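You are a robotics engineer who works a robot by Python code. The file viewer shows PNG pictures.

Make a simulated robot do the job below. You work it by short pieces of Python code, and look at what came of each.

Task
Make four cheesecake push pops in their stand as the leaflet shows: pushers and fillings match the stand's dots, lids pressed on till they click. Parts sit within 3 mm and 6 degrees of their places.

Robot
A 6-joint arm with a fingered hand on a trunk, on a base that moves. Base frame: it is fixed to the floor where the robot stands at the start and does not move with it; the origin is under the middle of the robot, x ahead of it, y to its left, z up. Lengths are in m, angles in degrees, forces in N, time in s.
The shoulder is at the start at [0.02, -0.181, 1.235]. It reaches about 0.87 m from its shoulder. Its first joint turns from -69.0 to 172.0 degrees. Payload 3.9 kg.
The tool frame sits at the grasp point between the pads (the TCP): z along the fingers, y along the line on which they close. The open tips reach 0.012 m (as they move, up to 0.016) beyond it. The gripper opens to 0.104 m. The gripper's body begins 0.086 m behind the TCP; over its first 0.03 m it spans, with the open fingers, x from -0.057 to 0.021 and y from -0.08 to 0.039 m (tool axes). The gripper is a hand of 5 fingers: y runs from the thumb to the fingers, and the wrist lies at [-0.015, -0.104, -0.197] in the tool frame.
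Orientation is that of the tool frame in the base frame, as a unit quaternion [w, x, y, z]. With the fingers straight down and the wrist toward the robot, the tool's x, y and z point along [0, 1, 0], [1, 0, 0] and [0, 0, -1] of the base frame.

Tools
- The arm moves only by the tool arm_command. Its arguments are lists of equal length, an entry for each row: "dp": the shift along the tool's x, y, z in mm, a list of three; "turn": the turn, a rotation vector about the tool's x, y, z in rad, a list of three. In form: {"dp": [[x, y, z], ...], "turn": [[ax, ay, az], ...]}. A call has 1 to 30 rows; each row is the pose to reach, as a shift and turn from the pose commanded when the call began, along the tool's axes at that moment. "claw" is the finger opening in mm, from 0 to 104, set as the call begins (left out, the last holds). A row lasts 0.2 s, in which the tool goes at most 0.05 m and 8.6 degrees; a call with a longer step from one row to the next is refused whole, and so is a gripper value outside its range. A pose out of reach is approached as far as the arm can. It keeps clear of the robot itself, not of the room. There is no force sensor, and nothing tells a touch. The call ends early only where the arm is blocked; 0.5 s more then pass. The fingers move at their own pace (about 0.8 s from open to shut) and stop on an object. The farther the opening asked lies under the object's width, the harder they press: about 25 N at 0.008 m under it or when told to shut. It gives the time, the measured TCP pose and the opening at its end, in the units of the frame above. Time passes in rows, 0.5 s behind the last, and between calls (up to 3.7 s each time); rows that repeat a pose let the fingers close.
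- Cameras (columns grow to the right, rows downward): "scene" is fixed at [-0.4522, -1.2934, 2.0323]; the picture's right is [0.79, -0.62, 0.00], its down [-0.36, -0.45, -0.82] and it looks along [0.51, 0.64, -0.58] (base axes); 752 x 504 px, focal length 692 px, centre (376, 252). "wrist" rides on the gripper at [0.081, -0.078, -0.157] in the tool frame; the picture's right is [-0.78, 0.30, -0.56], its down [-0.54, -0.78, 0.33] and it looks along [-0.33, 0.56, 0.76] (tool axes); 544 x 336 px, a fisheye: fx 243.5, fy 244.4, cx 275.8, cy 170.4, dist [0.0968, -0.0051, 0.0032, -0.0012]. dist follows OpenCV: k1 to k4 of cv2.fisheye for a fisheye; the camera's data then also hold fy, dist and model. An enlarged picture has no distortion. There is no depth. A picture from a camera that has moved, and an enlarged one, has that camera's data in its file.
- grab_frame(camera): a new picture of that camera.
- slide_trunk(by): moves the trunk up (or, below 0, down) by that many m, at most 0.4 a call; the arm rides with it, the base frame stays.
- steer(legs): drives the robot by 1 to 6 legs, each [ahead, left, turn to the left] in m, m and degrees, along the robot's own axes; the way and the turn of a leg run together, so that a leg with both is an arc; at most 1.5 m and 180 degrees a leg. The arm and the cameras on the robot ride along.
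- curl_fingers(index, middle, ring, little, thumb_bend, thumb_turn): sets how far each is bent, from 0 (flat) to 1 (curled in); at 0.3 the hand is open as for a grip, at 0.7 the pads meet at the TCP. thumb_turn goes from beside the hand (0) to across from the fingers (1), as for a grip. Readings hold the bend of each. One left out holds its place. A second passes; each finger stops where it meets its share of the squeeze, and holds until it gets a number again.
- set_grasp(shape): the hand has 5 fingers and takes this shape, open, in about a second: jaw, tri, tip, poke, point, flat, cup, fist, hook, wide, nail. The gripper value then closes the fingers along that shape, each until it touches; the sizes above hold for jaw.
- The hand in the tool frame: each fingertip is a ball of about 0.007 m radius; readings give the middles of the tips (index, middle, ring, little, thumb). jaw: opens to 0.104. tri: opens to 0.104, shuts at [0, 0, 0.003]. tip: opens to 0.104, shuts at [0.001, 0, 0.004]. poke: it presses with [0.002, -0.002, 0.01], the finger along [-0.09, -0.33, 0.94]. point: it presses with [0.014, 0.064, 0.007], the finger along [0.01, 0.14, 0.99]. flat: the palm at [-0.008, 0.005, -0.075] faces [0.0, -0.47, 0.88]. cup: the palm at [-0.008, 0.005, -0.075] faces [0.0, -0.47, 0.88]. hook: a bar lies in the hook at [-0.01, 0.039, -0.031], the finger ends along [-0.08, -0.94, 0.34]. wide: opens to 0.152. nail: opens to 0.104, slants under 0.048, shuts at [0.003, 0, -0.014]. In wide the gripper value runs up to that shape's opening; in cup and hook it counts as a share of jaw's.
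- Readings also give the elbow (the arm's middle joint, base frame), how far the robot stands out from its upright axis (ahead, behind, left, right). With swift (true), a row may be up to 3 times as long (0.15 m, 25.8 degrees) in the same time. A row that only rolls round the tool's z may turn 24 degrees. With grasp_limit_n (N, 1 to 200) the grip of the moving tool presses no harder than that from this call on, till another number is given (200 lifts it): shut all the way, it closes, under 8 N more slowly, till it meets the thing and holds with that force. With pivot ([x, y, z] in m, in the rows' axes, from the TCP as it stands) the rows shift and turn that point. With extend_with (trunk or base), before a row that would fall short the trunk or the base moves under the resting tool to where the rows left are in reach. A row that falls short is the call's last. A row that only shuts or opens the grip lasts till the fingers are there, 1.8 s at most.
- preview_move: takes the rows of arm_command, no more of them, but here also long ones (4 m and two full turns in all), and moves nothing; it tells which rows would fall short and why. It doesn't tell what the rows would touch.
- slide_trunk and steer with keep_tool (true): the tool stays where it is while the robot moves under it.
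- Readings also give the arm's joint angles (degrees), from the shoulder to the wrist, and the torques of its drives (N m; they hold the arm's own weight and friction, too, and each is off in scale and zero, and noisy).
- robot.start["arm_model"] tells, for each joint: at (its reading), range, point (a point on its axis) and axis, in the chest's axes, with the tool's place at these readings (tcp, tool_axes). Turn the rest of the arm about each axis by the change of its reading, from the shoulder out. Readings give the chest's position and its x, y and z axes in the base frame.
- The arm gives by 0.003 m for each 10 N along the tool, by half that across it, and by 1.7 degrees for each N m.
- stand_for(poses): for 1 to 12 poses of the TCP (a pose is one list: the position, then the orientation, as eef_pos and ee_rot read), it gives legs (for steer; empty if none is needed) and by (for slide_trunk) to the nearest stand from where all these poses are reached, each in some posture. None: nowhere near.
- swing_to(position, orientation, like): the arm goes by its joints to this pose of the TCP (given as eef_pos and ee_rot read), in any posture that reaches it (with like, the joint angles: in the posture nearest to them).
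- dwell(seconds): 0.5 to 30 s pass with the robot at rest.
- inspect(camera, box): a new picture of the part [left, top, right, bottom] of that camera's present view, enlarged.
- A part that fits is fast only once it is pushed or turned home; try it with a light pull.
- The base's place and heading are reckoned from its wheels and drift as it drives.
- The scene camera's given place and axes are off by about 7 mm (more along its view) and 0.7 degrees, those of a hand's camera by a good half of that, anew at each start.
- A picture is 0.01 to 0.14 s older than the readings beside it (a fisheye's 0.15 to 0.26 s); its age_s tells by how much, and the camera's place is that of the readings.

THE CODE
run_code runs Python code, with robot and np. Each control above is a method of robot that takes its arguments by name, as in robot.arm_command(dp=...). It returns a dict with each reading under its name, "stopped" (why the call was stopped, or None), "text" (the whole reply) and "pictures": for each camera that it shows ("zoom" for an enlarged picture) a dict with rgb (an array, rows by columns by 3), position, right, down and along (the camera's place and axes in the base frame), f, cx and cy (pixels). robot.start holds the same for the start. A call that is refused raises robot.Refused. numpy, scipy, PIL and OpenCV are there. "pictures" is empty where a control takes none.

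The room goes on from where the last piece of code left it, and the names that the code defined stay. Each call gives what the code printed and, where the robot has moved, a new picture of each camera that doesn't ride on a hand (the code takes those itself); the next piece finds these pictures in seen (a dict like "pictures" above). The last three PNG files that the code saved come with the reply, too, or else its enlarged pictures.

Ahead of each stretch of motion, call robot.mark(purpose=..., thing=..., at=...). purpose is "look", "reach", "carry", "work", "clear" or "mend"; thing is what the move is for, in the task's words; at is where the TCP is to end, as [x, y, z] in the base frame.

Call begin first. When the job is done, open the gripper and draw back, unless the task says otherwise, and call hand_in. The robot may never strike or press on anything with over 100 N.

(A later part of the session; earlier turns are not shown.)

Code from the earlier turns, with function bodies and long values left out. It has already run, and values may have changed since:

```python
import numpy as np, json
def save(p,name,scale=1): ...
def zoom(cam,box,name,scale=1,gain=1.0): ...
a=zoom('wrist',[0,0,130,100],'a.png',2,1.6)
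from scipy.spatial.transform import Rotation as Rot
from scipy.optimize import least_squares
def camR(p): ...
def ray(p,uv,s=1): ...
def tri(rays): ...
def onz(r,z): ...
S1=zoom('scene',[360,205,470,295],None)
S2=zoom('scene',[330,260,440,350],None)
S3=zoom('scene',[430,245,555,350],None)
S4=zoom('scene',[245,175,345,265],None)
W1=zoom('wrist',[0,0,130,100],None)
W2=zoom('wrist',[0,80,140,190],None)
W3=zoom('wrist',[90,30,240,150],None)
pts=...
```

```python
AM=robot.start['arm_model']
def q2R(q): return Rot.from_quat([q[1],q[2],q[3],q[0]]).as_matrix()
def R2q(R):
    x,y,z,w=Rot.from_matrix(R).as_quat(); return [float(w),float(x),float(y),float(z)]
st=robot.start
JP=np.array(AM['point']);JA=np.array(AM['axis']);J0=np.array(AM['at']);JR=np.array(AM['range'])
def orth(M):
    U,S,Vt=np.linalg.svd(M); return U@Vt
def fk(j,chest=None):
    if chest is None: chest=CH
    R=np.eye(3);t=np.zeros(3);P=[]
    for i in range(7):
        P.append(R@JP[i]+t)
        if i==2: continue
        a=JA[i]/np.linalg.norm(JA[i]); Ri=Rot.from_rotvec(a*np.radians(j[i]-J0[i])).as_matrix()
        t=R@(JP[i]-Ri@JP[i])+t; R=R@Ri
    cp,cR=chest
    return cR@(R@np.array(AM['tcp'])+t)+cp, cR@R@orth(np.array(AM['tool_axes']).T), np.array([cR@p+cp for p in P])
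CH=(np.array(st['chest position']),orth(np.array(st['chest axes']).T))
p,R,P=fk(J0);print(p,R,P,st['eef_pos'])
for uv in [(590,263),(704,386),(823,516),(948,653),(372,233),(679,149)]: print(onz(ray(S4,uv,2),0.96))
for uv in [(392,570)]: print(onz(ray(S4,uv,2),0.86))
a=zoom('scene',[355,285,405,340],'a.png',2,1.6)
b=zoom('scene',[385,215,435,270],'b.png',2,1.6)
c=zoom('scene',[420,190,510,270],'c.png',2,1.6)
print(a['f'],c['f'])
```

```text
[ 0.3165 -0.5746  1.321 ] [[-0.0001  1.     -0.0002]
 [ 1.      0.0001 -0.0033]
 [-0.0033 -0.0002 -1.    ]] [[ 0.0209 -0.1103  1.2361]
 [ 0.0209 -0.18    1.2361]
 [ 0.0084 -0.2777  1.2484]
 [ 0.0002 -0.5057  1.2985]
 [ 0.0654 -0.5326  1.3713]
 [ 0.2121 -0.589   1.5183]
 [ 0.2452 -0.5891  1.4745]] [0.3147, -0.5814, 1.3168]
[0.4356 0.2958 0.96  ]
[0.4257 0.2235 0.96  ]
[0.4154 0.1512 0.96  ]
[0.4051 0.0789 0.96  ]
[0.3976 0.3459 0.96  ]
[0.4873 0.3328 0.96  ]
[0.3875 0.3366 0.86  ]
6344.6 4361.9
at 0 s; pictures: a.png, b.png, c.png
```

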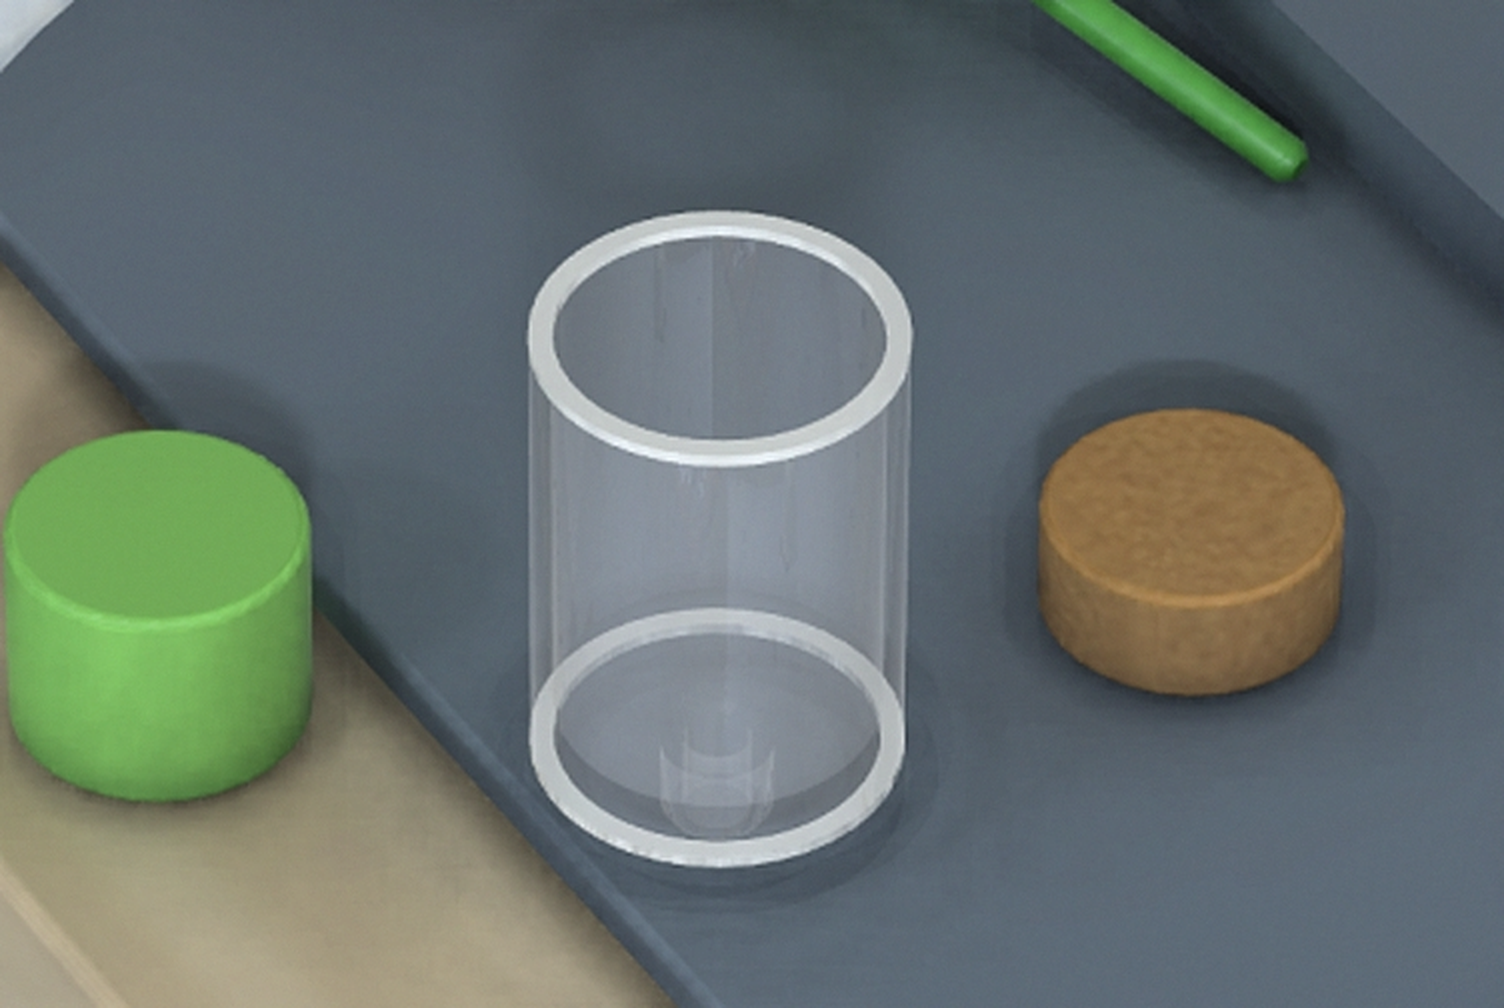

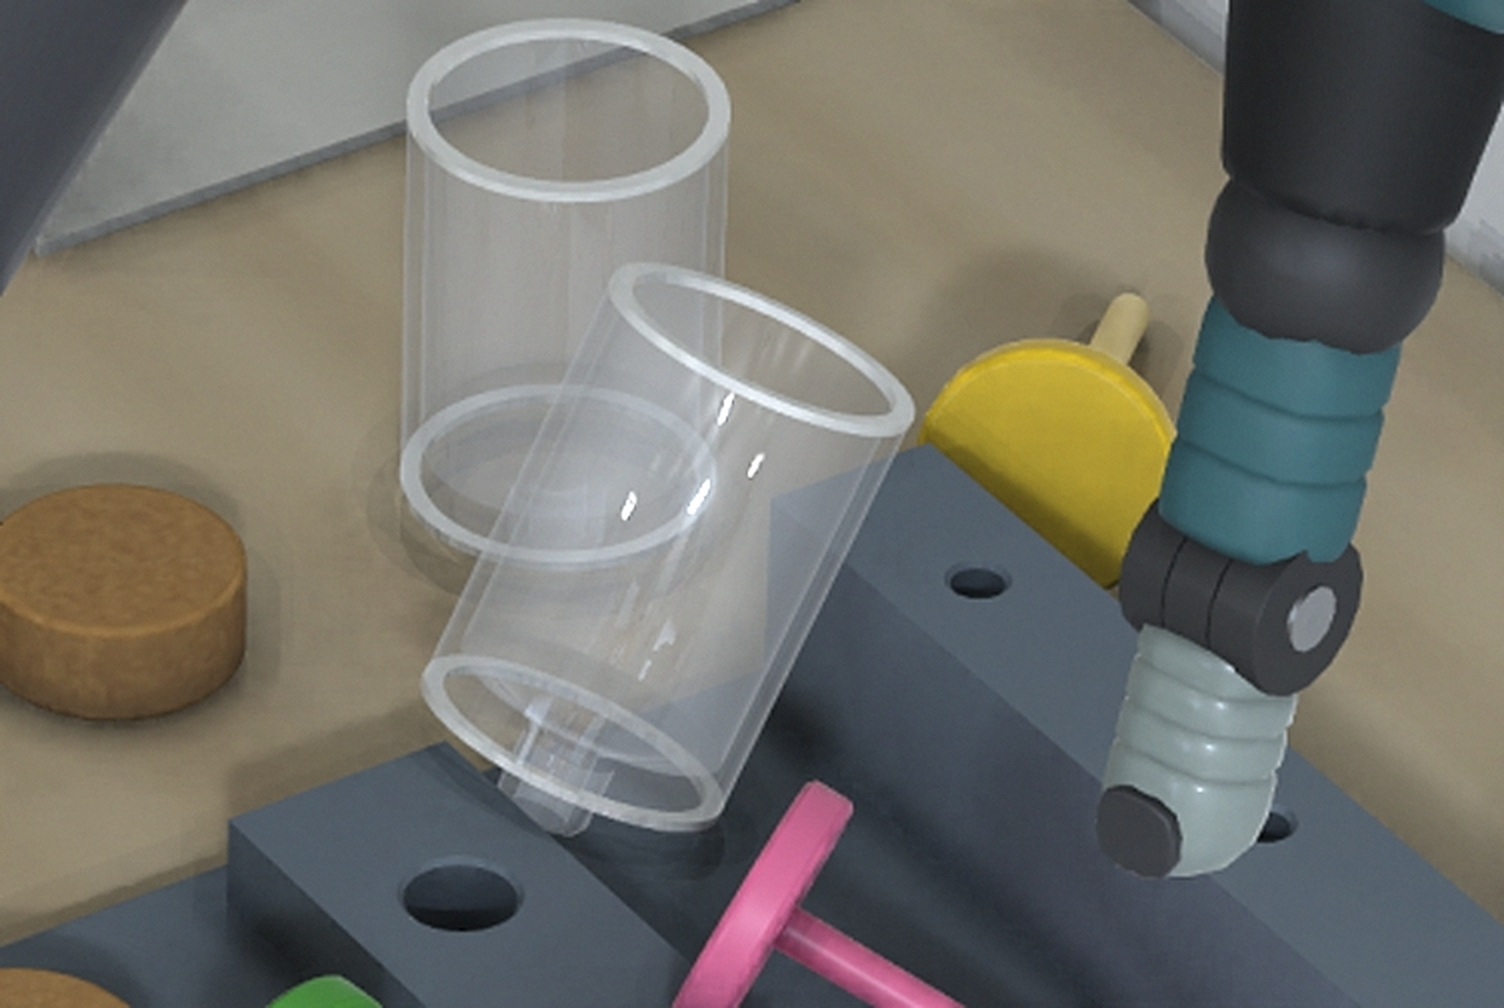

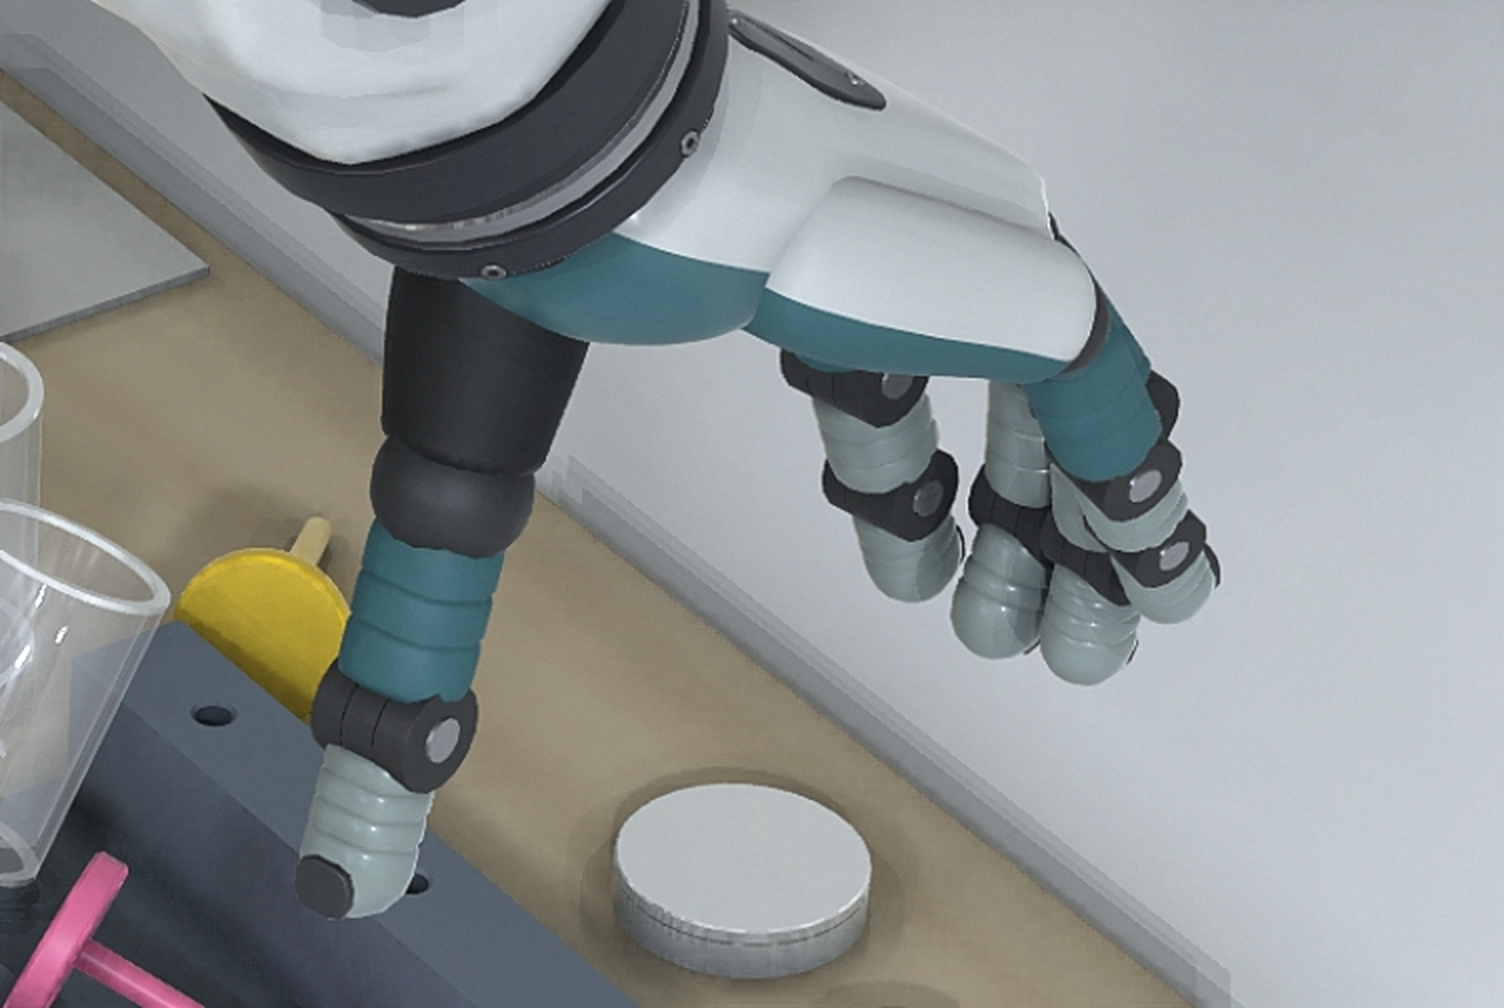

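```python
import time
R0=np.array([[0,1,0],[1,0,0],[0,0,-1.]])
def Rz(a): return Rot.from_euler('z',a,degrees=True).as_matrix()
def Rx(a): return Rot.from_euler('x',a,degrees=True).as_matrix()
def Ry(a): return Rot.from_euler('y',a,degrees=True).as_matrix()
def ori(yaw,ty=0,tx=0): return Rz(yaw)@R0@Ry(ty)@Rx(tx)
def ik(p,R,j0=None,chest=None):
    j0=np.array([10,40,0,70,60,-30,0.]) if j0 is None else np.array(j0,float)
    idx=[0,1,3,4,5,6]
    def f(x):
        j=np.zeros(7);j[idx]=x;pp,RR,_=fk(j,chest)
        return np.r_[(pp-p)*1000,Rot.from_matrix(RR@R.T).as_rotvec()*200]
    s=least_squares(f,np.clip(j0[idx],JR[idx,0]+.1,JR[idx,1]-.1),bounds=(JR[idx,0],JR[idx,1]))
    j=np.zeros(7);j[idx]=s.x
    return j,np.linalg.norm(s.fun)
CMD=[np.array(st['eef_pos']),q2R(st['ee_rot'])]
def rows_for(poses):
    p0,Rc=CMD
    return [list(map(float,Rc.T@(p-p0)*1000)) for p,R in poses],[list(map(float,Rot.from_matrix(Rc.T@R).as_rotvec())) for p,R in poses]
def prev(poses):
    dp,tu=rows_for(poses); r=robot.preview_move(dp=dp,turn=tu); return r['text']
print('tubeC',onz(ray(W1,(228,590),2),0.935), 'purple fill',onz(ray(W2,(125,222),2),0.89))
for nm,p in [('A',(0.378,-0.261,0.915)),('pinkhole',(0.4356,0.2958,1.02)),('pinkhole hi',(0.4356,0.2958,1.10)),('greenhole',(0.405,0.079,1.02)),('B',(0.677,0.007,0.915)),('lidA',(0.732,-0.205,0.865)),('lidC',(0.655,-0.528,0.865))]:
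    for yaw in (-30,0,20,40,60):
        j,e=ik(np.array(p),ori(yaw)); print(nm,yaw,np.round(j),round(e,1))
print(prev([(np.array([0.378,-0.261,1.05]),ori(15)),(np.array([0.378,-0.261,0.915]),ori(15)),(np.array([0.378,-0.261,1.08]),ori(15)),(np.array([0.4356,0.2958,1.08]),ori(30)),(np.array([0.4356,0.2958,1.02]),ori(30))]))
```

```text
tubeC [0.6082 0.1565 0.935 ] purple fill [ 0.4422 -0.0124  0.89  ]
A -30 [   4.   -7.    0.  133.  -23. -100.   17.] 0.0
A 0 [ -2.  17.   0. 139.  13. -97.  13.] 0.0
A 20 [ -7.  39.   0. 139.  38. -82.  12.] 0.0
A 40 [ -7.  54.   0. 135.  59. -71.  -3.] 0.0
A 60 [  0.  54.   0. 129.  76. -77. -26.] 0.0
pinkhole -30 [ 89. -23.   0.   2.  29. -84.  43.] 293.7
pinkhole 0 [ 88. -23.   0.   2.  40. -75.   5.] 266.9
pinkhole 20 [ 87. -23.   0.   2.  48. -74. -17.] 243.1
pinkhole 40 [ 86. -23.   0.   2.  54. -75. -37.] 217.7
pinkhole 60 [ 86. -23.   0.   2.  59. -78. -54.] 193.5
pinkhole hi -30 [100. -23.   0.   2.  31. -94.  49.] 292.4
pinkhole hi 0 [ 99. -23.   0.   2.  40. -85.  13.] 267.3
pinkhole hi 20 [ 98. -23.   0.   2.  47. -82.  -8.] 244.9
pinkhole hi 40 [ 97. -23.   0.   2.  54. -82. -28.] 220.4
pinkhole hi 60 [ 96. -23.   0.   2.  60. -85. -45.] 196.6
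greenhole -30 [  30.  -23.    0.  115.   -2. -115.   27.] 197.9
greenhole 0 [  27.  -23.    0.  121.   11. -115.    5.] 163.0
greenhole 20 [  26.  -23.    0.  122.   19. -115.   -8.] 138.4
greenhole 40 [  26.  -23.    0.  121.   27. -115.  -21.] 115.8
greenhole 60 [  26.  -23.    0.  118.   34. -115.  -33.] 99.5
B -30 [ 76. -23.   0.   2. -35. -60.  64.] 30.7
B 0 [ 54. -23.   0.  48. -22. -67.  16.] 12.1
B 20 [ 53. -21.   0.  53. -10. -69.  -7.] 0.0
B 40 [ 57. -17.   0.  49.   7. -72. -29.] 0.0
B 60 [ 67. -14.   0.  32.  22. -74. -51.] 0.0
lidA -30 [ 70.  -6.   0.   6. -31. -47.  51.] 0.0
lidA 0 [ 63.  -2.   0.  28.  -2. -51.   2.] 0.0
lidA 20 [ 71.   1.   0.  14.  17. -49. -28.] 3.4
lidA 40 [ 71.   4.   0.  16.  30. -56. -53.] 20.5
lidA 60 [ 72.   5.   0.  17.  36. -64. -72.] 42.1
lidC -30 [ 68.  23.   0.  12.   3. -43.  10.] 1.9
lidC 0 [ 67.  28.   0.  17.  31. -50. -35.] 15.9
lidC 20 [ 67.  31.   0.  19.  42. -57. -57.] 34.6
lidC 40 [ 67.  32.   0.  19.  47. -65. -76.] 56.9
lidC 60 [ 68.  32.   0.  20.  47. -73. -93.] 79.8
would fall short: row 1, 2, 3, 4, 5 (row 1: the arm can't take that pose from this posture; short by 0.414 m and 14.0 degrees; no clear posture reaches the last pose from here; it does with the base 0.0 m ahead and 0.6 to the left; with extend_with the robot looks for a place from which the rows are in reach)
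fingertips at the last pose, as now bent (base frame): [[0.484, 0.33, 1.016], [0.493, 0.316, 1.015], [0.502, 0.301, 1.019], [0.507, 0.287, 1.038], [0.385, 0.267, 1.017]]
at 0 s; pictures: scene
```

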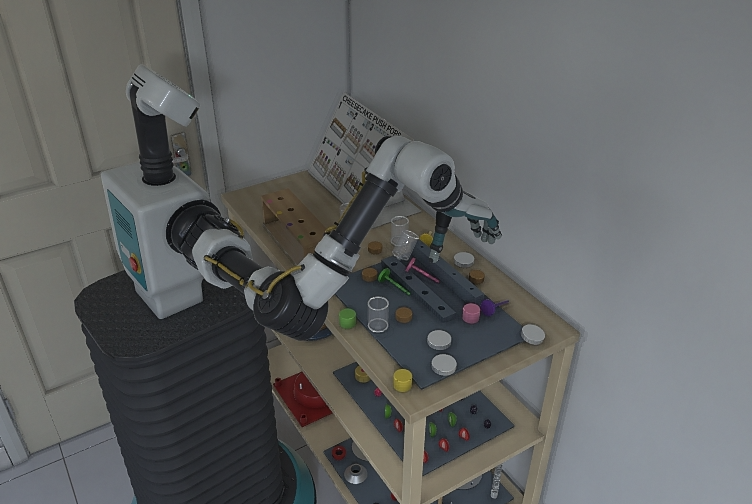

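```python
SF=c
WF=zoom('wrist',[215,125,345,310],'a.png',2,1.6)
SE=zoom('scene',[380,300,600,450],'b.png',2,1.6)
WE=zoom('wrist',[90,100,260,275],'c.png',2,1.6)
def proj(p,X,s=1):
    c=(np.atleast_2d(X)-np.array(p['position']))@camR(p)
    return np.c_[c[:,0]/c[:,2]*p['f']+p['cx'],c[:,1]/c[:,2]*p['f']+p['cy']]*s
tips=np.array(st['eef_pos'])+np.array(st['fingertips'])@q2R(st['ee_rot']).T
print(proj(SF,tips,2));print(proj(WF,tips,2))
```

```text
[[ 997.5236  554.6279]
 [1086.6661  609.9437]
 [1171.3044  637.077 ]
 [1257.4136  579.2726]
 [ 443.3259  856.4747]]
[[565.1181 181.502 ]
 [637.8739 233.1933]
 [722.3615 276.4493]
 [865.3249 297.6634]
 [336.692  933.8139]]
at 0 s; pictures: a.png, b.png, c.png
```

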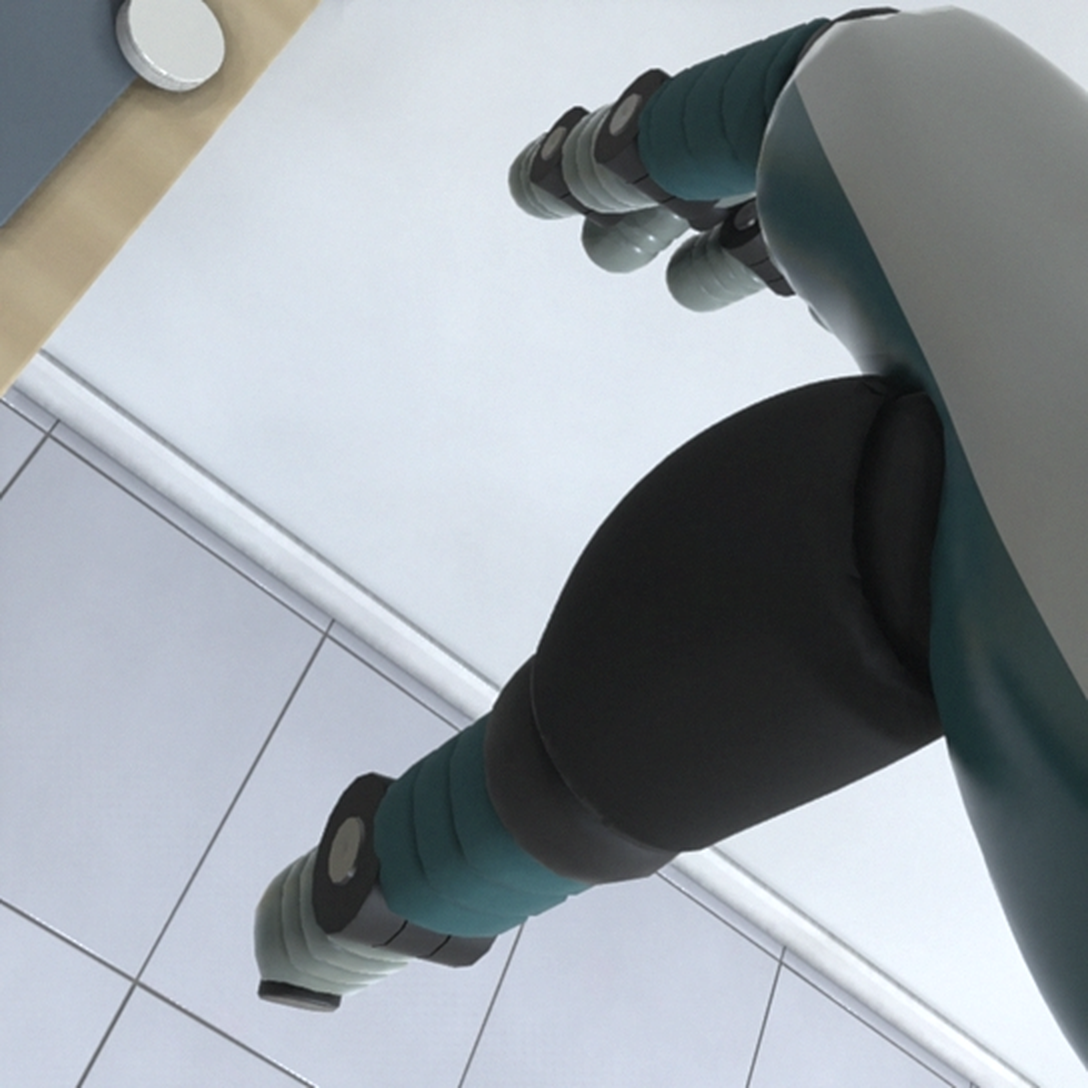

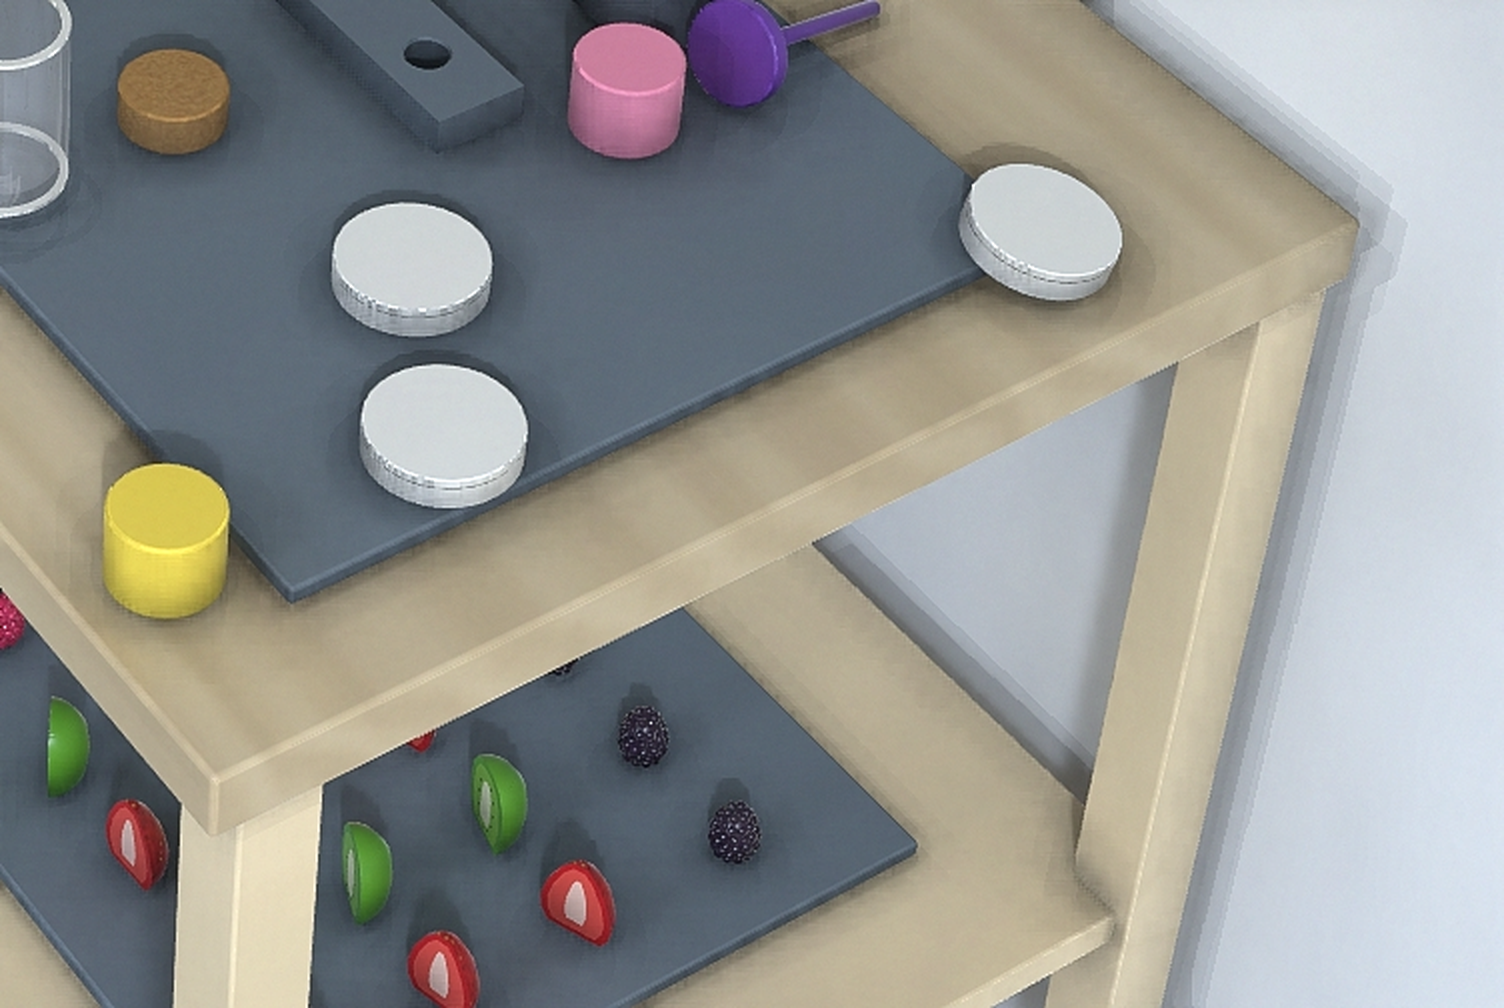

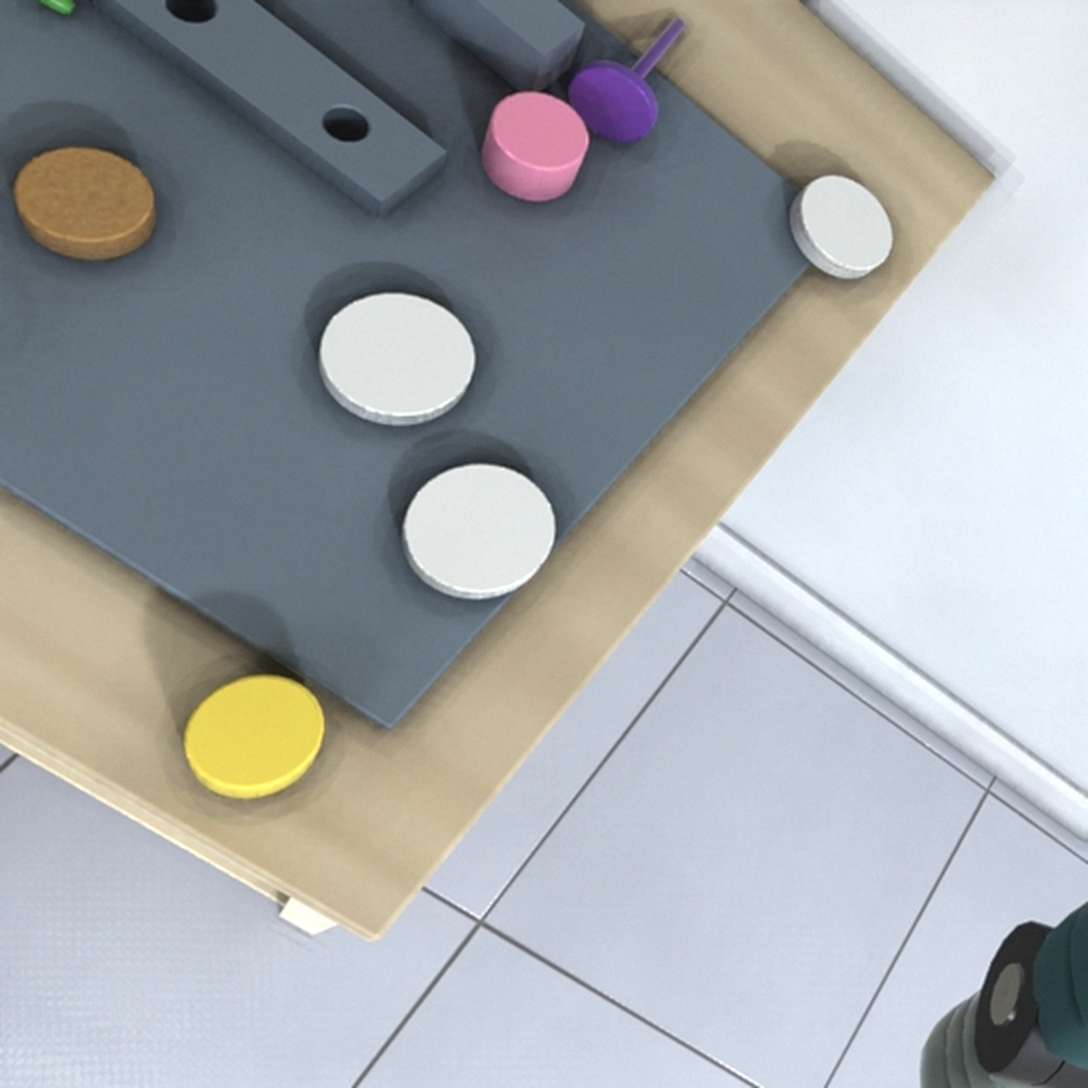

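```python
pts.update({'lidD':[(SE,(444,423)),(WE,(479,527))],'yfill':[(SE,(167,507)),(WE,(255,732))],'matc':[(SE,(292,592)),(WE,(388,724))],'tabc':[(SE,(215,774)),(WE,(376,936))],
 'barc1':[(S3,(282,701)),(W3,(457,836))],'barc2':[(S3,(401,651)),(W3,(525,790))],'hbarc1':[(S3,(587,503)),(W3,(628,684))],'hbarc2':[(S3,(675,470)),(W3,(669,655))],'barc3':[(S1,(377,615)),(W2,(546,196))],
 'leafc':[(S1,(829,68)),(W1,(682,709))]})
Rt0=q2R(st['ee_rot']);pt0=np.array(st['eef_pos'])
def iswrist(p): return p['position'][0]>0
def corr(p,x):
    q=dict(p); R=camR(p)@Rot.from_rotvec(x[3:6]).as_matrix()
    q['position']=np.array(p['position'])+camR(p)@x[:3]; q['right'],q['down'],q['along']=R.T; return q
names=list(pts)
X0=np.array([tri([ray(p,uv,2) for p,uv in pts[k]])[0] for k in names])
groups=[['bigh1','bigh2','bigh3','bigh4','barc1','barc2','barc3'],['sm1','sm3','sm4','hbarc1','hbarc2'],['lidB','lidD'],['greenfill','yfill'],['crust1','crust2'],['tubeAtop'],['crust3','crust4']]
ftS=[(912,558),(995,616),(1087,640),(1172,584),(365,866)]
ftW=[(549,178),(620,234),(703,275),None,(305,936)]
def res(v):
    xs,xw=v[:6],v[6:12];X=v[12:].reshape(-1,3);r=[]
    for i,k in enumerate(names):
        for p,uv in pts[k]:
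            q=corr(p,xw if iswrist(p) else xs); r+=list((proj(q,X[i],2)[0]-uv)/(2.0))
    for g in groups:
        z=X[[names.index(k) for k in g],2]; r+=list((z-z.mean())/0.001)
    for a,b in [('tubeAtop','tubeAbot'),('tubeBtop','tubeBbot')]: r+=list((X[names.index(a)]-X[names.index(b)])[:2]/0.002)
    r+=list(((proj(corr(SF,xs),tips,2)-ftS)/6).ravel())
    for i,uv in enumerate(ftW):
        if uv: r+=list((proj(corr(WF,xw),tips[i],2)[0]-uv)/8)
    r+=list(xs[:3]/np.array([.007,.007,.012]))+list(xs[3:]/0.012)+list(xw[:3]/0.004)+list(xw[3:]/0.007)
    return np.array(r)
s=least_squares(res,np.r_[np.zeros(12),X0.ravel()],loss='soft_l1',x_scale=0.01)
XS,XW=s.x[:6],s.x[6:12];print(XS[:3]*1000,np.degrees(XS[3:]),XW[:3]*1000,np.degrees(XW[3:]))
PT=dict(zip(names,s.x[12:].reshape(-1,3)))
rr=res(s.x)
for i,k in enumerate(names): print(k,PT[k],np.round(rr[4*i:4*i+4]*2,1))
print(rr[4*len(names):])
```

```text
[-2.0184 -0.3445  1.9631] [0.046  0.6485 0.1741] [ 3.2739 -0.1933  0.1961] [-0.0888 -0.0576 -0.1643]
bigh1 [ 0.5778 -0.103   0.8826] [-0.3 -0.5  0.5  0.7]
bigh2 [ 0.5687 -0.1776  0.8829] [ 0.1  0.3 -0.1 -0.3]
bigh3 [ 0.5586 -0.2528  0.8829] [ 0.6  0.2 -0.9 -0. ]
bigh4 [ 0.5489 -0.3275  0.883 ] [ 0.5  0.3 -1.  -0.2]
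sm1 [ 0.6717 -0.1147  0.9072] [ 0.5 -0.2 -0.7  0.5]
sm3 [ 0.6527 -0.2649  0.9073] [ 0.8 -0.1 -1.2  0.4]
sm4 [ 0.6432 -0.3395  0.9074] [ 0.   0.4 -0.1 -0.5]
lidA [ 0.7636 -0.1954  0.871 ] [-0.4  0.3  0.6 -0.5]
lidB [ 0.4687 -0.4048  0.8785] [-0.8  0.1  1.1 -0.5]
lidC [ 0.6693 -0.5334  0.874 ] [-0.1  0.1  0.2 -0.2]
pinkfill [ 0.592  -0.3915  0.9002] [-0.6  0.3  0.9 -0.6]
greenfill [ 0.3389 -0.2029  0.8921] [ 0.   0.1 -0.1 -0.2]
tubeAtop [ 0.3807 -0.2739  0.951 ] [-0.2 -0.   0.3 -0. ]
tubeAbot [ 0.3808 -0.274   0.8802] [-0.6 -0.1  0.8 -0.2]
tubeLtop [ 0.6564 -0.0801  0.9388] [-0.7  0.1  1.2 -0.5]
tubeLbot [ 0.6241 -0.0755  0.8758] [-0.2 -0.   0.4 -0.1]
tubeBtop [ 0.6786 -0.0081  0.9383] [-0.4 -0.3  0.9  0.4]
tubeBbot [ 0.6785 -0.0083  0.8681] [-0.5  0.2  1.6 -1.1]
crust1 [ 0.4575 -0.2838  0.8871] [-0.2  0.   0.3 -0.1]
crust2 [ 0.4956 -0.0955  0.8871] [-0.4 -0.1  0.5 -0. ]
crust3 [0.5968 0.0057 0.8787] [-0.3  0.8  0.5 -1.4]
crust4 [ 0.7281 -0.2796  0.8784] [-0.8 -0.2  1.4 -0.1]
gtip [ 0.5327 -0.2207  0.871 ] [ 0.7 -0.  -1.5  0.5]
ptip [ 0.6307 -0.2312  0.8712] [ 0.6 -0.2 -1.   0.5]
vtip [ 0.7262 -0.4003  0.8618] [-0.8  0.6  1.9 -1.4]
ytip [ 0.7915 -0.0229  0.8617] [ 0.1 -0.  -0.1  0.1]
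groot [ 0.516  -0.1397  0.8894] [ 1.2  0.1 -2.4  0.3]
proot [ 0.5897 -0.1647  0.9062] [ 2.  -0.2 -4.   0.8]
vface [ 0.636  -0.4053  0.8889] [ 0. -0. -0.  0.]
lidD [ 0.4182 -0.4745  0.8786] [-1.   0.2  1.  -0.5]
yfill [ 0.3072 -0.4547  0.892 ] [ 0.1 -0.1 -0.   0.1]
matc [ 0.3334 -0.4905  0.863 ] [-0.1  0.   0.1 -0.1]
tabc [ 0.2625 -0.5323  0.8589] [ 0.7 -0.  -0.6  0.2]
barc1 [ 0.5264 -0.3586  0.8823] [ 0.4 -1.4 -0.4  2.1]
barc2 [ 0.564  -0.3648  0.883 ] [ 0.2  0.6 -0.4 -0.7]
hbarc1 [ 0.6254 -0.3711  0.9072] [ 1.1 -0.6 -2.3  1.4]
hbarc2 [ 0.654  -0.3757  0.907 ] [-0.2 -0.4  0.4  0.4]
barc3 [ 0.5622 -0.0658  0.8826] [-0.2 -0.6  0.3  0.8]
leafc [0.8498 0.0815 0.8623] [-0.1  0.1  0.4 -0.3]
[-0.1421  0.103   0.1358  0.2247 -0.4664  0.2952 -0.1503 -0.0236  0.082   0.1533 -0.026  -0.1858 -0.0129  0.0129  0.0663 -0.0663  0.0043 -0.0043  0.
  0.1846 -0.1846 -0.0354  0.0466  0.0211  0.0741 -0.0823  0.3254  0.9595 -0.1636 -0.258   0.3203 -0.0913 -0.0101 -0.8833 -0.4009 -0.2252  0.3277  0.0634
 -0.1828  0.268   0.1333  0.4699 -0.3787 -0.2883 -0.0492  0.1636  0.0668  0.9432  0.2532  0.8185 -0.0483  0.049  -0.2215 -0.1436 -0.4097]
at 0 s; pictures: none, as the robot has not moved
```

```python
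SC=robot.start['pictures']['scene']
for nm,uv,z in [('shelf FL',(222,194),0.859),('shelf BR',(580,333),0.859),('floor wall L',(0,474),0),('floor wall L2',(115,425),0),('corner',(351,100),1.05)]:
    print(nm,onz(ray(corr(SC,XS),uv),z))
S4c=corr(S4,XS)
# stand height from its corner
for z in (0.96,0.97,0.975,0.98): print(z,onz(ray(S4c,(372,233),2),z),[np.round(onz(ray(S4c,uv,2),z)[:2],4) for uv in [(590,263),(704,386),(823,516),(948,653)]])
print(onz(ray(S4c,(414,541),2),0.867),onz(ray(S4c,(392,572),2),0.859))
print('tubeC',onz(ray(corr(W1,XW),(228,590),2),0.94), 'purple fill',onz(ray(corr(W2,XW),(125,222),2),0.895))
print('leaflet top L',[onz(ray(corr(SC,XS),(346,94)),z) for z in (1.05,1.1,1.15)], 'leaflet bot L', onz(ray(corr(SC,XS),(307,172)),0.859),'bot R',onz(ray(corr(W1,XW),(455,740),2),0.859),[onz(ray(corr(W1,XW),(535,285),2),z) for z in (1.05,1.1,1.15)])
IDX=[0,1,3,4,5,6]
JAn=JA/np.maximum(np.linalg.norm(JA,axis=1,keepdims=True),1e-9)
TA=orth(np.array(AM['tool_axes']).T);TP=np.array(AM['tcp'])
def fkb(J):
    n=len(J);R=np.tile(np.eye(3),(n,1,1));t=np.zeros((n,3));P=[];A=[]
    for c,i in enumerate(IDX):
        P.append(R@JP[i]+t);A.append(R@JAn[i])
        Ri=Rot.from_rotvec(np.radians(J[:,c]-J0[i])[:,None]*JAn[i]).as_matrix()
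        t=np.einsum('nij,nj->ni',R,JP[i]-Ri@JP[i])+t;R=R@Ri
    return R@TP+t,R@TA,np.stack(P,1),np.stack(A,1)
def ikb(p,R,J=None,it=40,m=3):
    n=len(p)
    J=np.tile([25,15,90,20,-70,0.],(n,1)) if J is None else J.copy()
    lo=JR[IDX,0]+m;hi=JR[IDX,1]-m; lo[2]=18
    for _ in range(it):
        pp,RR,P,A=fkb(J)
        e=np.c_[p-pp,0.2*Rot.from_matrix(R@RR.transpose(0,2,1)).as_rotvec()]
        Jm=np.concatenate([np.cross(A,pp[:,None]-P),0.2*A],2).transpose(0,2,1)
        d=np.einsum('nji,nj->ni',Jm,np.linalg.solve(Jm@Jm.transpose(0,2,1)+1e-4*np.eye(6),e[...,None])[...,0])
        d=np.degrees(d);d*=np.minimum(1,20/np.maximum(np.abs(d).max(1),1e-9))[:,None]
        J=np.clip(J+d,lo,hi)
    return J,np.linalg.norm(e,axis=1)
def chest_at(x,y,th,dz=0):
    c=CH[0]-np.array([-0.0005,-0.0021,0]);return Rz(th)@c+np.array([x,y,dz]),Rz(th)@CH[1]
def tochest(p,R,ch): return ch[1].T@(np.array(p)-ch[0]),ch[1].T@R
```

```text
shelf FL [0.4051 0.5802 0.859 ]
shelf BR [ 0.7751 -0.5974  0.859 ]
floor wall L [-0.5073  0.7179  0.    ]
floor wall L2 [-0.1097  0.68    0.    ]
corner [0.9463 0.5779 1.05  ]
0.96 [0.4184 0.3359 0.96  ] [array([0.456 , 0.2858]), array([0.4454, 0.2138]), array([0.4345, 0.1417]), array([0.4234, 0.0697])]
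0.97 [0.4103 0.3207 0.97  ] [array([0.4475, 0.2711]), array([0.437 , 0.1998]), array([0.4262, 0.1284]), array([0.4153, 0.057 ])]
0.975 [0.4063 0.3131 0.975 ] [array([0.4433, 0.2637]), array([0.4328, 0.1928]), array([0.422 , 0.1217]), array([0.4112, 0.0506])]
0.98 [0.4022 0.3055 0.98  ] [array([0.439 , 0.2564]), array([0.4286, 0.1857]), array([0.4179, 0.115 ]), array([0.4071, 0.0443])]
[0.4159 0.3258 0.867 ] [0.4088 0.3271 0.859 ]
tubeC [0.6034 0.1477 0.94  ] purple fill [ 0.4395 -0.019   0.895 ]
leaflet top L [array([0.9653, 0.633 , 1.05  ]), array([0.8931, 0.535 , 1.1   ]), array([0.8208, 0.437 , 1.15  ])] leaflet bot L [0.7121 0.5302 0.859 ] bot R [0.6615 0.1091 0.859 ] [array([0.9331, 0.2154, 1.05  ]), array([0.8517, 0.131 , 1.1   ]), array([0.7703, 0.0467, 1.15  ])]
at 0 s; pictures: none, as the robot has not moved
```

```python
H0={'pink':(0.452,0.278),'yellow':(0.441,0.207),'purple':(0.430,0.135),'green':(0.419,0.063)}
OB={'tA':(0.381,-0.274,0.93),'tL':(0.648,-0.079,0.925),'tB':(0.679,-0.008,0.92),'tC':(0.603,0.148,0.92),
'c1':(0.4575,-0.284,0.878),'c2':(0.496,-0.0955,0.878),'c3':(0.597,0.006,0.87),'c4':(0.728,-0.28,0.87),
'fg':(0.339,-0.203,0.885),'fy':(0.307,-0.455,0.885),'fv':(0.44,-0.019,0.885),'fp':(0.592,-0.3915,0.89),
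'lA':(0.764,-0.195,0.87),'lB':(0.469,-0.405,0.877),'lC':(0.669,-0.533,0.87),'lD':(0.418,-0.4745,0.877)}
# reach table in chest frame for a vertical tool: grid over (x,y,z) and yaw
gx=np.arange(-0.1,0.85,0.025);gy=np.arange(-0.85,0.2,0.025);gz=np.array([0.76,0.82,0.88,0.94,1.0,1.06,1.12]);gyaw=np.arange(-75,91,15)
G=np.array(np.meshgrid(gx,gy,gz,gyaw,indexing='ij')).reshape(4,-1).T
ch=chest_at(0,0,0)
Rs=np.array([ch[1].T@ori(y) for y in gyaw]);Ri=np.searchsorted(gyaw,G[:,3])
t=time.time()
Jg,eg=ikb((G[:,:3]-ch[0])@ch[1],Rs[Ri],it=30,m=5)
OKg=(eg<0.002).reshape(len(gx),len(gy),len(gz),len(gyaw));print(time.time()-t)
for iz in (1,3,5):
    print('z',gz[iz],'rows x from far to near; cols y from left(0.175) to right')
    M=OKg[:,:,iz].sum(2)
    for ix in range(len(gx)-1,-1,-2): print('%5.2f '%gx[ix],''.join('%x'%v if v else '.' for v in M[ix,::-1]))
```

```text
44.813087701797485
z 0.82 rows x from far to near; cols y from left(0.175) to right
 0.82  ..........................................
 0.77  ..........................................
 0.72  ..........................................
 0.67  ......1234577778877765542.................
 0.62  .....12345578bbbaaaa999887653.............
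 0.57  .....123456689cccccbbbaa99887663..........
 0.52  .......23456789ccccccccbbaa9887665........
 0.47  ........2345678accccccccccbaa9887654......
 0.42  .........1234568bcccccccccccba99876543....
 0.37  ..........2345789ccccccccaa9aa9a9876553...
 0.32  ...........134678acca9876655556554454511..
 0.27  ...........112233588655432222334333225532.
 0.22  ................111223321....1223321111222
 0.17  ...................11111.......123221..223
 0.12  ................................1231....12
 0.07  .................................131......
 0.02  ..................................3.......
-0.03  ..................................3.......
-0.08  ..........................................
z 0.94 rows x from far to near; cols y from left(0.175) to right
 0.82  ..........................................
 0.77  ..........................................
 0.72  .......1235555666555432...................
 0.67  .....112345699aaaa9998876553..............
 0.62  .....12345678acccbbbaaa99887764...........
 0.57  ......123345678bbbbbbbbbaa99877653........
 0.52  .........1234568aabbbbbbbbba99877654......
 0.47  ............1346abbbbaabbbbaaa99876653....
 0.42  .............1468bbbba87665675566677654...
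 0.37  ..............225685444333243232322345521.
 0.32  ..............1122311.....1112121221112341
 0.27  ...............................11221111113
 0.22  .................................122....11
 0.17  ..................................11111...
 0.12  ...................................1......
 0.07  ..........................................
 0.02  ..........................................
-0.03  ..........................................
-0.08  ..........................................
z 1.06 rows x from far to near; cols y from left(0.175) to right
 0.82  ..........................................
 0.77  ..........................................
 0.72  .......12456766666655442..................
 0.67  .....11245678aaaaaa9998876532.............
 0.62  .....123444457aaaaaabaa998877642..........
 0.57  ..........11233567888889aa99887654........
 0.52  ...............2...34456678999887654......
 0.47  ..................34556677878899877654....
 0.42  ................235654332422333354566431..
 0.37  ...............12332222221211112121223542.
 0.32  ...............11111........1.1.1.1.11.132
 0.27  ................................11.11.....
 0.22  ..........................................
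 0.17  ..........................................
 0.12  ..........................................
 0.07  ..........................................
 0.02  ..........................................
-0.03  ..........................................
-0.08  ..........................................
at 0 s; pictures: none, as the robot has not moved
```

```python
def nyaw(B,p,zs,dz):
    # B: n x 3 base poses
    d=np.array(p[:2])-B[:,:2];c,s=np.cos(np.radians(B[:,2])),np.sin(np.radians(B[:,2]))
    x=c*d[:,0]+s*d[:,1];y=-s*d[:,0]+c*d[:,1]
    ix=np.round((x-gx[0])/0.025).astype(int);iy=np.round((y-gy[0])/0.025).astype(int)
    ok=(ix>=0)&(ix<len(gx))&(iy>=0)&(iy<len(gy));ix=np.clip(ix,0,len(gx)-1);iy=np.clip(iy,0,len(gy)-1)
    M=np.ones((len(B),len(gyaw)),bool)
    for z in zs: M&=OKg[ix,iy,np.argmin(abs(gz-(z-dz)))]
    return M.sum(1)*ok
BB=np.array(np.meshgrid(np.arange(-0.25,0.08,0.02),np.arange(-0.5,0.34,0.02),np.arange(-30,91,5),indexing='ij')).reshape(3,-1).T
nf=np.array([np.cos(np.radians(-7.3)),np.sin(np.radians(-7.3))])
BB=BB[(np.array([0.2625,-0.5323])-BB[:,:2])@nf>0.284+0.035]
dz=0.11
NH={h:nyaw(BB,H0[h],[1.03,1.11],dz) for h in H0}
NO={o:nyaw(BB,OB[o],[OB[o][2],OB[o][2]+0.12],dz) for o in OB}
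OB.update({'pg':(0.516,-0.137,0.889),'pp':(0.588,-0.162,0.906),'pv':(0.638,-0.405,0.889),'py':(0.71,-0.1,0.88)})
NO={o:nyaw(BB,OB[o],[OB[o][2],OB[o][2]+0.12],dz) for o in OB}
for o in OB:
    s=o+' '
    for h in H0:
        m=np.minimum(NO[o],NH[h]);i=m.argmax();s+='| %s %d %s '%(h[:2],m[i],np.round(BB[i],2))
    print(s)
allh=np.min([NH[h] for h in H0],0)
cnt=np.sum([NO[o]>=3 for o in OB],0)*(allh>=3)
for i in np.argsort(-cnt)[:8]: print(BB[i],allh[i],[o for o in OB if NO[o][i]>=3])
```

```text
tA | pi 7 [-0.25  0.16 20.  ] | ye 9 [-0.25  0.12 20.  ] | pu 9 [-0.25 -0.06 30.  ] | gr 11 [-0.25 -0.06 25.  ] 
tL | pi 10 [-0.05 -0.22 60.  ] | ye 10 [-0.07 -0.14 50.  ] | pu 10 [-0.05 -0.22 60.  ] | gr 9 [-0.07 -0.26 55.  ] 
tB | pi 9 [-0.05 -0.12 55.  ] | ye 9 [-0.05 -0.12 55.  ] | pu 9 [-0.03 -0.2  65.  ] | gr 8 [-0.07 -0.2  55.  ] 
tC | pi 10 [-0.09 -0.04 60.  ] | ye 9 [-0.13  0.1  35.  ] | pu 9 [-0.11 -0.04 45.  ] | gr 8 [-0.15  0.06 40.  ] 
c1 | pi 7 [-0.23  0.04 30.  ] | ye 8 [-0.23 -0.06 35.  ] | pu 10 [-0.19 -0.16 40.  ] | gr 11 [-0.19 -0.26 45.  ] 
c2 | pi 11 [-0.15 -0.02 40.  ] | ye 11 [-0.17 -0.08 45.  ] | pu 11 [-0.15 -0.22 50.  ] | gr 11 [-0.15 -0.24 45.  ] 
c3 | pi 11 [-0.05 -0.16 55.  ] | ye 10 [-0.07 -0.14 60.  ] | pu 10 [-0.05 -0.24 60.  ] | gr 9 [-0.09 -0.18 55.  ] 
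c4 | pi 6 [-0.05 -0.24 55.  ] | ye 7 [-0.03 -0.26 55.  ] | pu 7 [-0.03 -0.3  55.  ] | gr 6 [-0.07 -0.34 60.  ] 
fg | pi 8 [-0.25  0.18 20.  ] | ye 10 [-0.25  0.08 25.  ] | pu 11 [-0.25  0.08 20.  ] | gr 12 [-0.23 -0.12 35.  ] 
fy | pi 4 [-0.23  0.18 15.  ] | ye 5 [-0.25  0.12 15.  ] | pu 6 [-0.25  0.06 15.  ] | gr 7 [-0.25  0.02 15.  ] 
fv | pi 12 [-0.17  0.04 40.  ] | ye 12 [-0.15 -0.08 45.  ] | pu 11 [-0.21 -0.1  40.  ] | gr 11 [-0.19 -0.18 40.  ] 
fp | pi 5 [-0.17 -0.12 40.  ] | ye 6 [-0.15 -0.2  45.  ] | pu 7 [-0.15 -0.28 45.  ] | gr 8 [-0.15 -0.4  55.  ] 
lA | pi 6 [-0.03 -0.26 60.  ] | ye 6 [-0.03 -0.26 60.  ] | pu 6 [-0.03 -0.26 60.  ] | gr 6 [-0.03 -0.26 60.  ] 
lB | pi 5 [-0.23  0.   30.  ] | ye 6 [-0.23  0.   25.  ] | pu 7 [-0.23 -0.16 35.  ] | gr 9 [-0.21 -0.2  35.  ] 
lC | pi 3 [-0.11 -0.2  45.  ] | ye 4 [-0.11 -0.24 45.  ] | pu 4 [-0.13 -0.34 50.  ] | gr 5 [-0.13 -0.42 50.  ] 
lD | pi 4 [-0.23  0.06 25.  ] | ye 5 [-0.25  0.   25.  ] | pu 6 [-0.25 -0.1  30.  ] | gr 8 [-0.25 -0.16 30.  ] 
pg | pi 10 [-0.15 -0.08 45.  ] | ye 11 [-0.15 -0.12 45.  ] | pu 12 [-0.07 -0.3  60.  ] | gr 11 [-0.11 -0.36 60.  ] 
pp | pi 9 [-0.13 -0.1  45.  ] | ye 10 [-0.13 -0.12 45.  ] | pu 11 [-0.07 -0.34 60.  ] | gr 11 [-0.05 -0.4  60.  ] 
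pv | pi 4 [-0.15 -0.16 45.  ] | ye 6 [-0.11 -0.22 45.  ] | pu 7 [-0.11 -0.32 50.  ] | gr 8 [-0.09 -0.42 55.  ] 
py | pi 8 [-0.03 -0.16 60.  ] | ye 8 [-0.03 -0.16 60.  ] | pu 7 [-0.07 -0.08 50.  ] | gr 7 [-0.05 -0.22 55.  ] 
[-0.03 -0.26 55.  ] 3 ['tL', 'tB', 'tC', 'c2', 'c3', 'c4', 'fv', 'lA', 'pg', 'pp', 'py']
[-0.03 -0.24 55.  ] 3 ['tL', 'tB', 'tC', 'c2', 'c3', 'c4', 'fv', 'lA', 'pg', 'pp', 'py']
[-0.05 -0.24 55.  ] 6 ['tL', 'tB', 'tC', 'c2', 'c3', 'c4', 'fv', 'lA', 'pg', 'pp', 'py']
[-0.05 -0.26 55.  ] 5 ['tL', 'tB', 'tC', 'c2', 'c3', 'c4', 'fv', 'lA', 'pg', 'pp', 'py']
[-0.05 -0.26 60.  ] 6 ['tL', 'tB', 'tC', 'c2', 'c3', 'c4', 'fv', 'lA', 'pg', 'pp', 'py']
[-0.13  0.   25.  ] 3 ['tA', 'tL', 'c1', 'c2', 'c3', 'fg', 'fv', 'fp', 'lB', 'pg', 'pp']
[-0.07 -0.16 50.  ] 6 ['tL', 'tB', 'tC', 'c2', 'c3', 'c4', 'fv', 'lA', 'pg', 'pp', 'py']
[-0.07 -0.12 50.  ] 5 ['tL', 'tB', 'tC', 'c2', 'c3', 'c4', 'fv', 'lA', 'pg', 'pp', 'py']
at 0 s; pictures: none, as the robot has not moved
```

```python
LOG=[]
def upd(r,setcmd=False):
    global CUR,CH,CMD
    CUR=r;LOG.append({k:v for k,v in r.items() if k not in('pictures','text')})
    if 'chest position' in r: CH=(np.array(r['chest position']),orth(np.array(r['chest axes']).T))
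    if setcmd: CMD=[np.array(r['eef_pos']),q2R(r['ee_rot'])]
    return r
def show(r=None):
    r=r or CUR
    for k in ('stopped','time_s','eef_pos','ee_rot','opening','bend','fingertips','joint angles','joint torques','trunk travel left (down, up)','robot x, y, heading','chest position'): print(k,r.get(k))
CH0=CH
robot.mark(purpose='reach',thing='first tube',at=[0.381,-0.274,0.93])
r=upd(robot.slide_trunk(by=0.105),True);show();print(r['chest axes'])
r=upd(robot.set_grasp(shape='tri'));show()
for yaw in (-15,0,15,30,45,60):
    for z in (0.93,1.0,1.06):
        j,e=ik(np.array([0.381,-0.274,z]),ori(yaw)); print(yaw,z,np.round(j),round(e,1))
```

```text
stopped None
time_s 1.9
eef_pos [0.3155, -0.5819, 1.4209]
ee_rot [-0.001, 0.707, 0.707, 0.001]
opening 0.1035
bend [0.3, 0.3, 0.3, 0.3, 0.3, 0.97]
fingertips [[0.0061, 0.0578, 0.0026], [-0.011, 0.0591, 0.0039], [-0.0275, 0.059, -0.0002], [-0.0432, 0.0573, -0.0194], [0.0001, -0.059, 0.0022]]
joint angles [40.1, 103.8, 0.0, 90.6, 103.7, -92.8, 0.5]
joint torques [4.18, 12.74, 2.16, 0.89, -0.31, 1.14, 0.05]
trunk travel left (down, up) [-0.445, 0.013]
robot x, y, heading [-0.0005, -0.0021, -0.0]
chest position [-0.0288, -0.0062, 1.3414]
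[[1.0, 0.0001, -0.0007], [-0.0001, 1.0, 0.0048], [0.0007, -0.0048, 1.0]]
stopped None
time_s 2.8
eef_pos [0.3141, -0.5814, 1.4219]
ee_rot [-0.001, 0.707, 0.707, 0.001]
opening 0.102
bend [0.31, 0.3, 0.93, 0.91, 0.3, 0.97]
fingertips [[0.009, 0.0587, 0.0023], [-0.0083, 0.0585, 0.004], [-0.0246, -0.0074, -0.0534], [-0.0366, -0.0088, -0.0538], [0.0001, -0.059, 0.0022]]
joint angles [39.4, 104.4, 0.0, 90.5, 104.3, -92.2, 0.4]
joint torques [5.21, 12.11, 1.86, 0.89, -0.33, 1.09, 0.03]
trunk travel left (down, up) [-0.445, 0.013]
robot x, y, heading [-0.0005, -0.0021, -0.0]
chest position [-0.0304, -0.0069, 1.3392]
-15 0.93 [ -8.   6.   0. 124.  -5. -81.  17.] 0.0
-15 1.0 [ -1.   7.   0. 133.  -3. -96.  16.] 0.0
-15 1.06 [   7.    8.    0.  138.   -2. -109.   15.] 0.0
0 0.93 [-10.  15.   0. 126.  10. -78.   9.] 0.0
0 1.0 [ -4.  19.   0. 135.  14. -91.  14.] 0.0
0 1.06 [   3.   24.    0.  140.   20. -103.   19.] 0.0
15 0.93 [-11.  24.   0. 126.  26. -75.   0.] 0.0
15 1.0 [ -7.  33.   0. 135.  32. -83.  10.] 0.0
15 1.06 [ -2.  44.   0. 140.  40. -87.  20.] 0.0
30 0.93 [-10.  32.   0. 124.  41. -73. -11.] 0.0
30 1.0 [ -8.  44.   0. 132.  48. -76.   0.] 0.0
30 1.06 [ -5.  58.   0. 137.  56. -72.  11.] 0.0
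45 0.93 [ -7.  37.   0. 121.  55. -74. -26.] 0.0
45 1.0 [ -5.  49.   0. 129.  62. -74. -15.] 0.0
45 1.06 [ -2.  62.   0. 133.  71. -70.  -6.] 0.0
60 0.93 [ -2.  38.   0. 116.  65. -81. -41.] 0.0
60 1.0 [  0.  48.   0. 124.  73. -80. -31.] 0.0
60 1.06 [  4.  58.   0. 128.  82. -79. -24.] 0.0
at 3 s; pictures: scene
```

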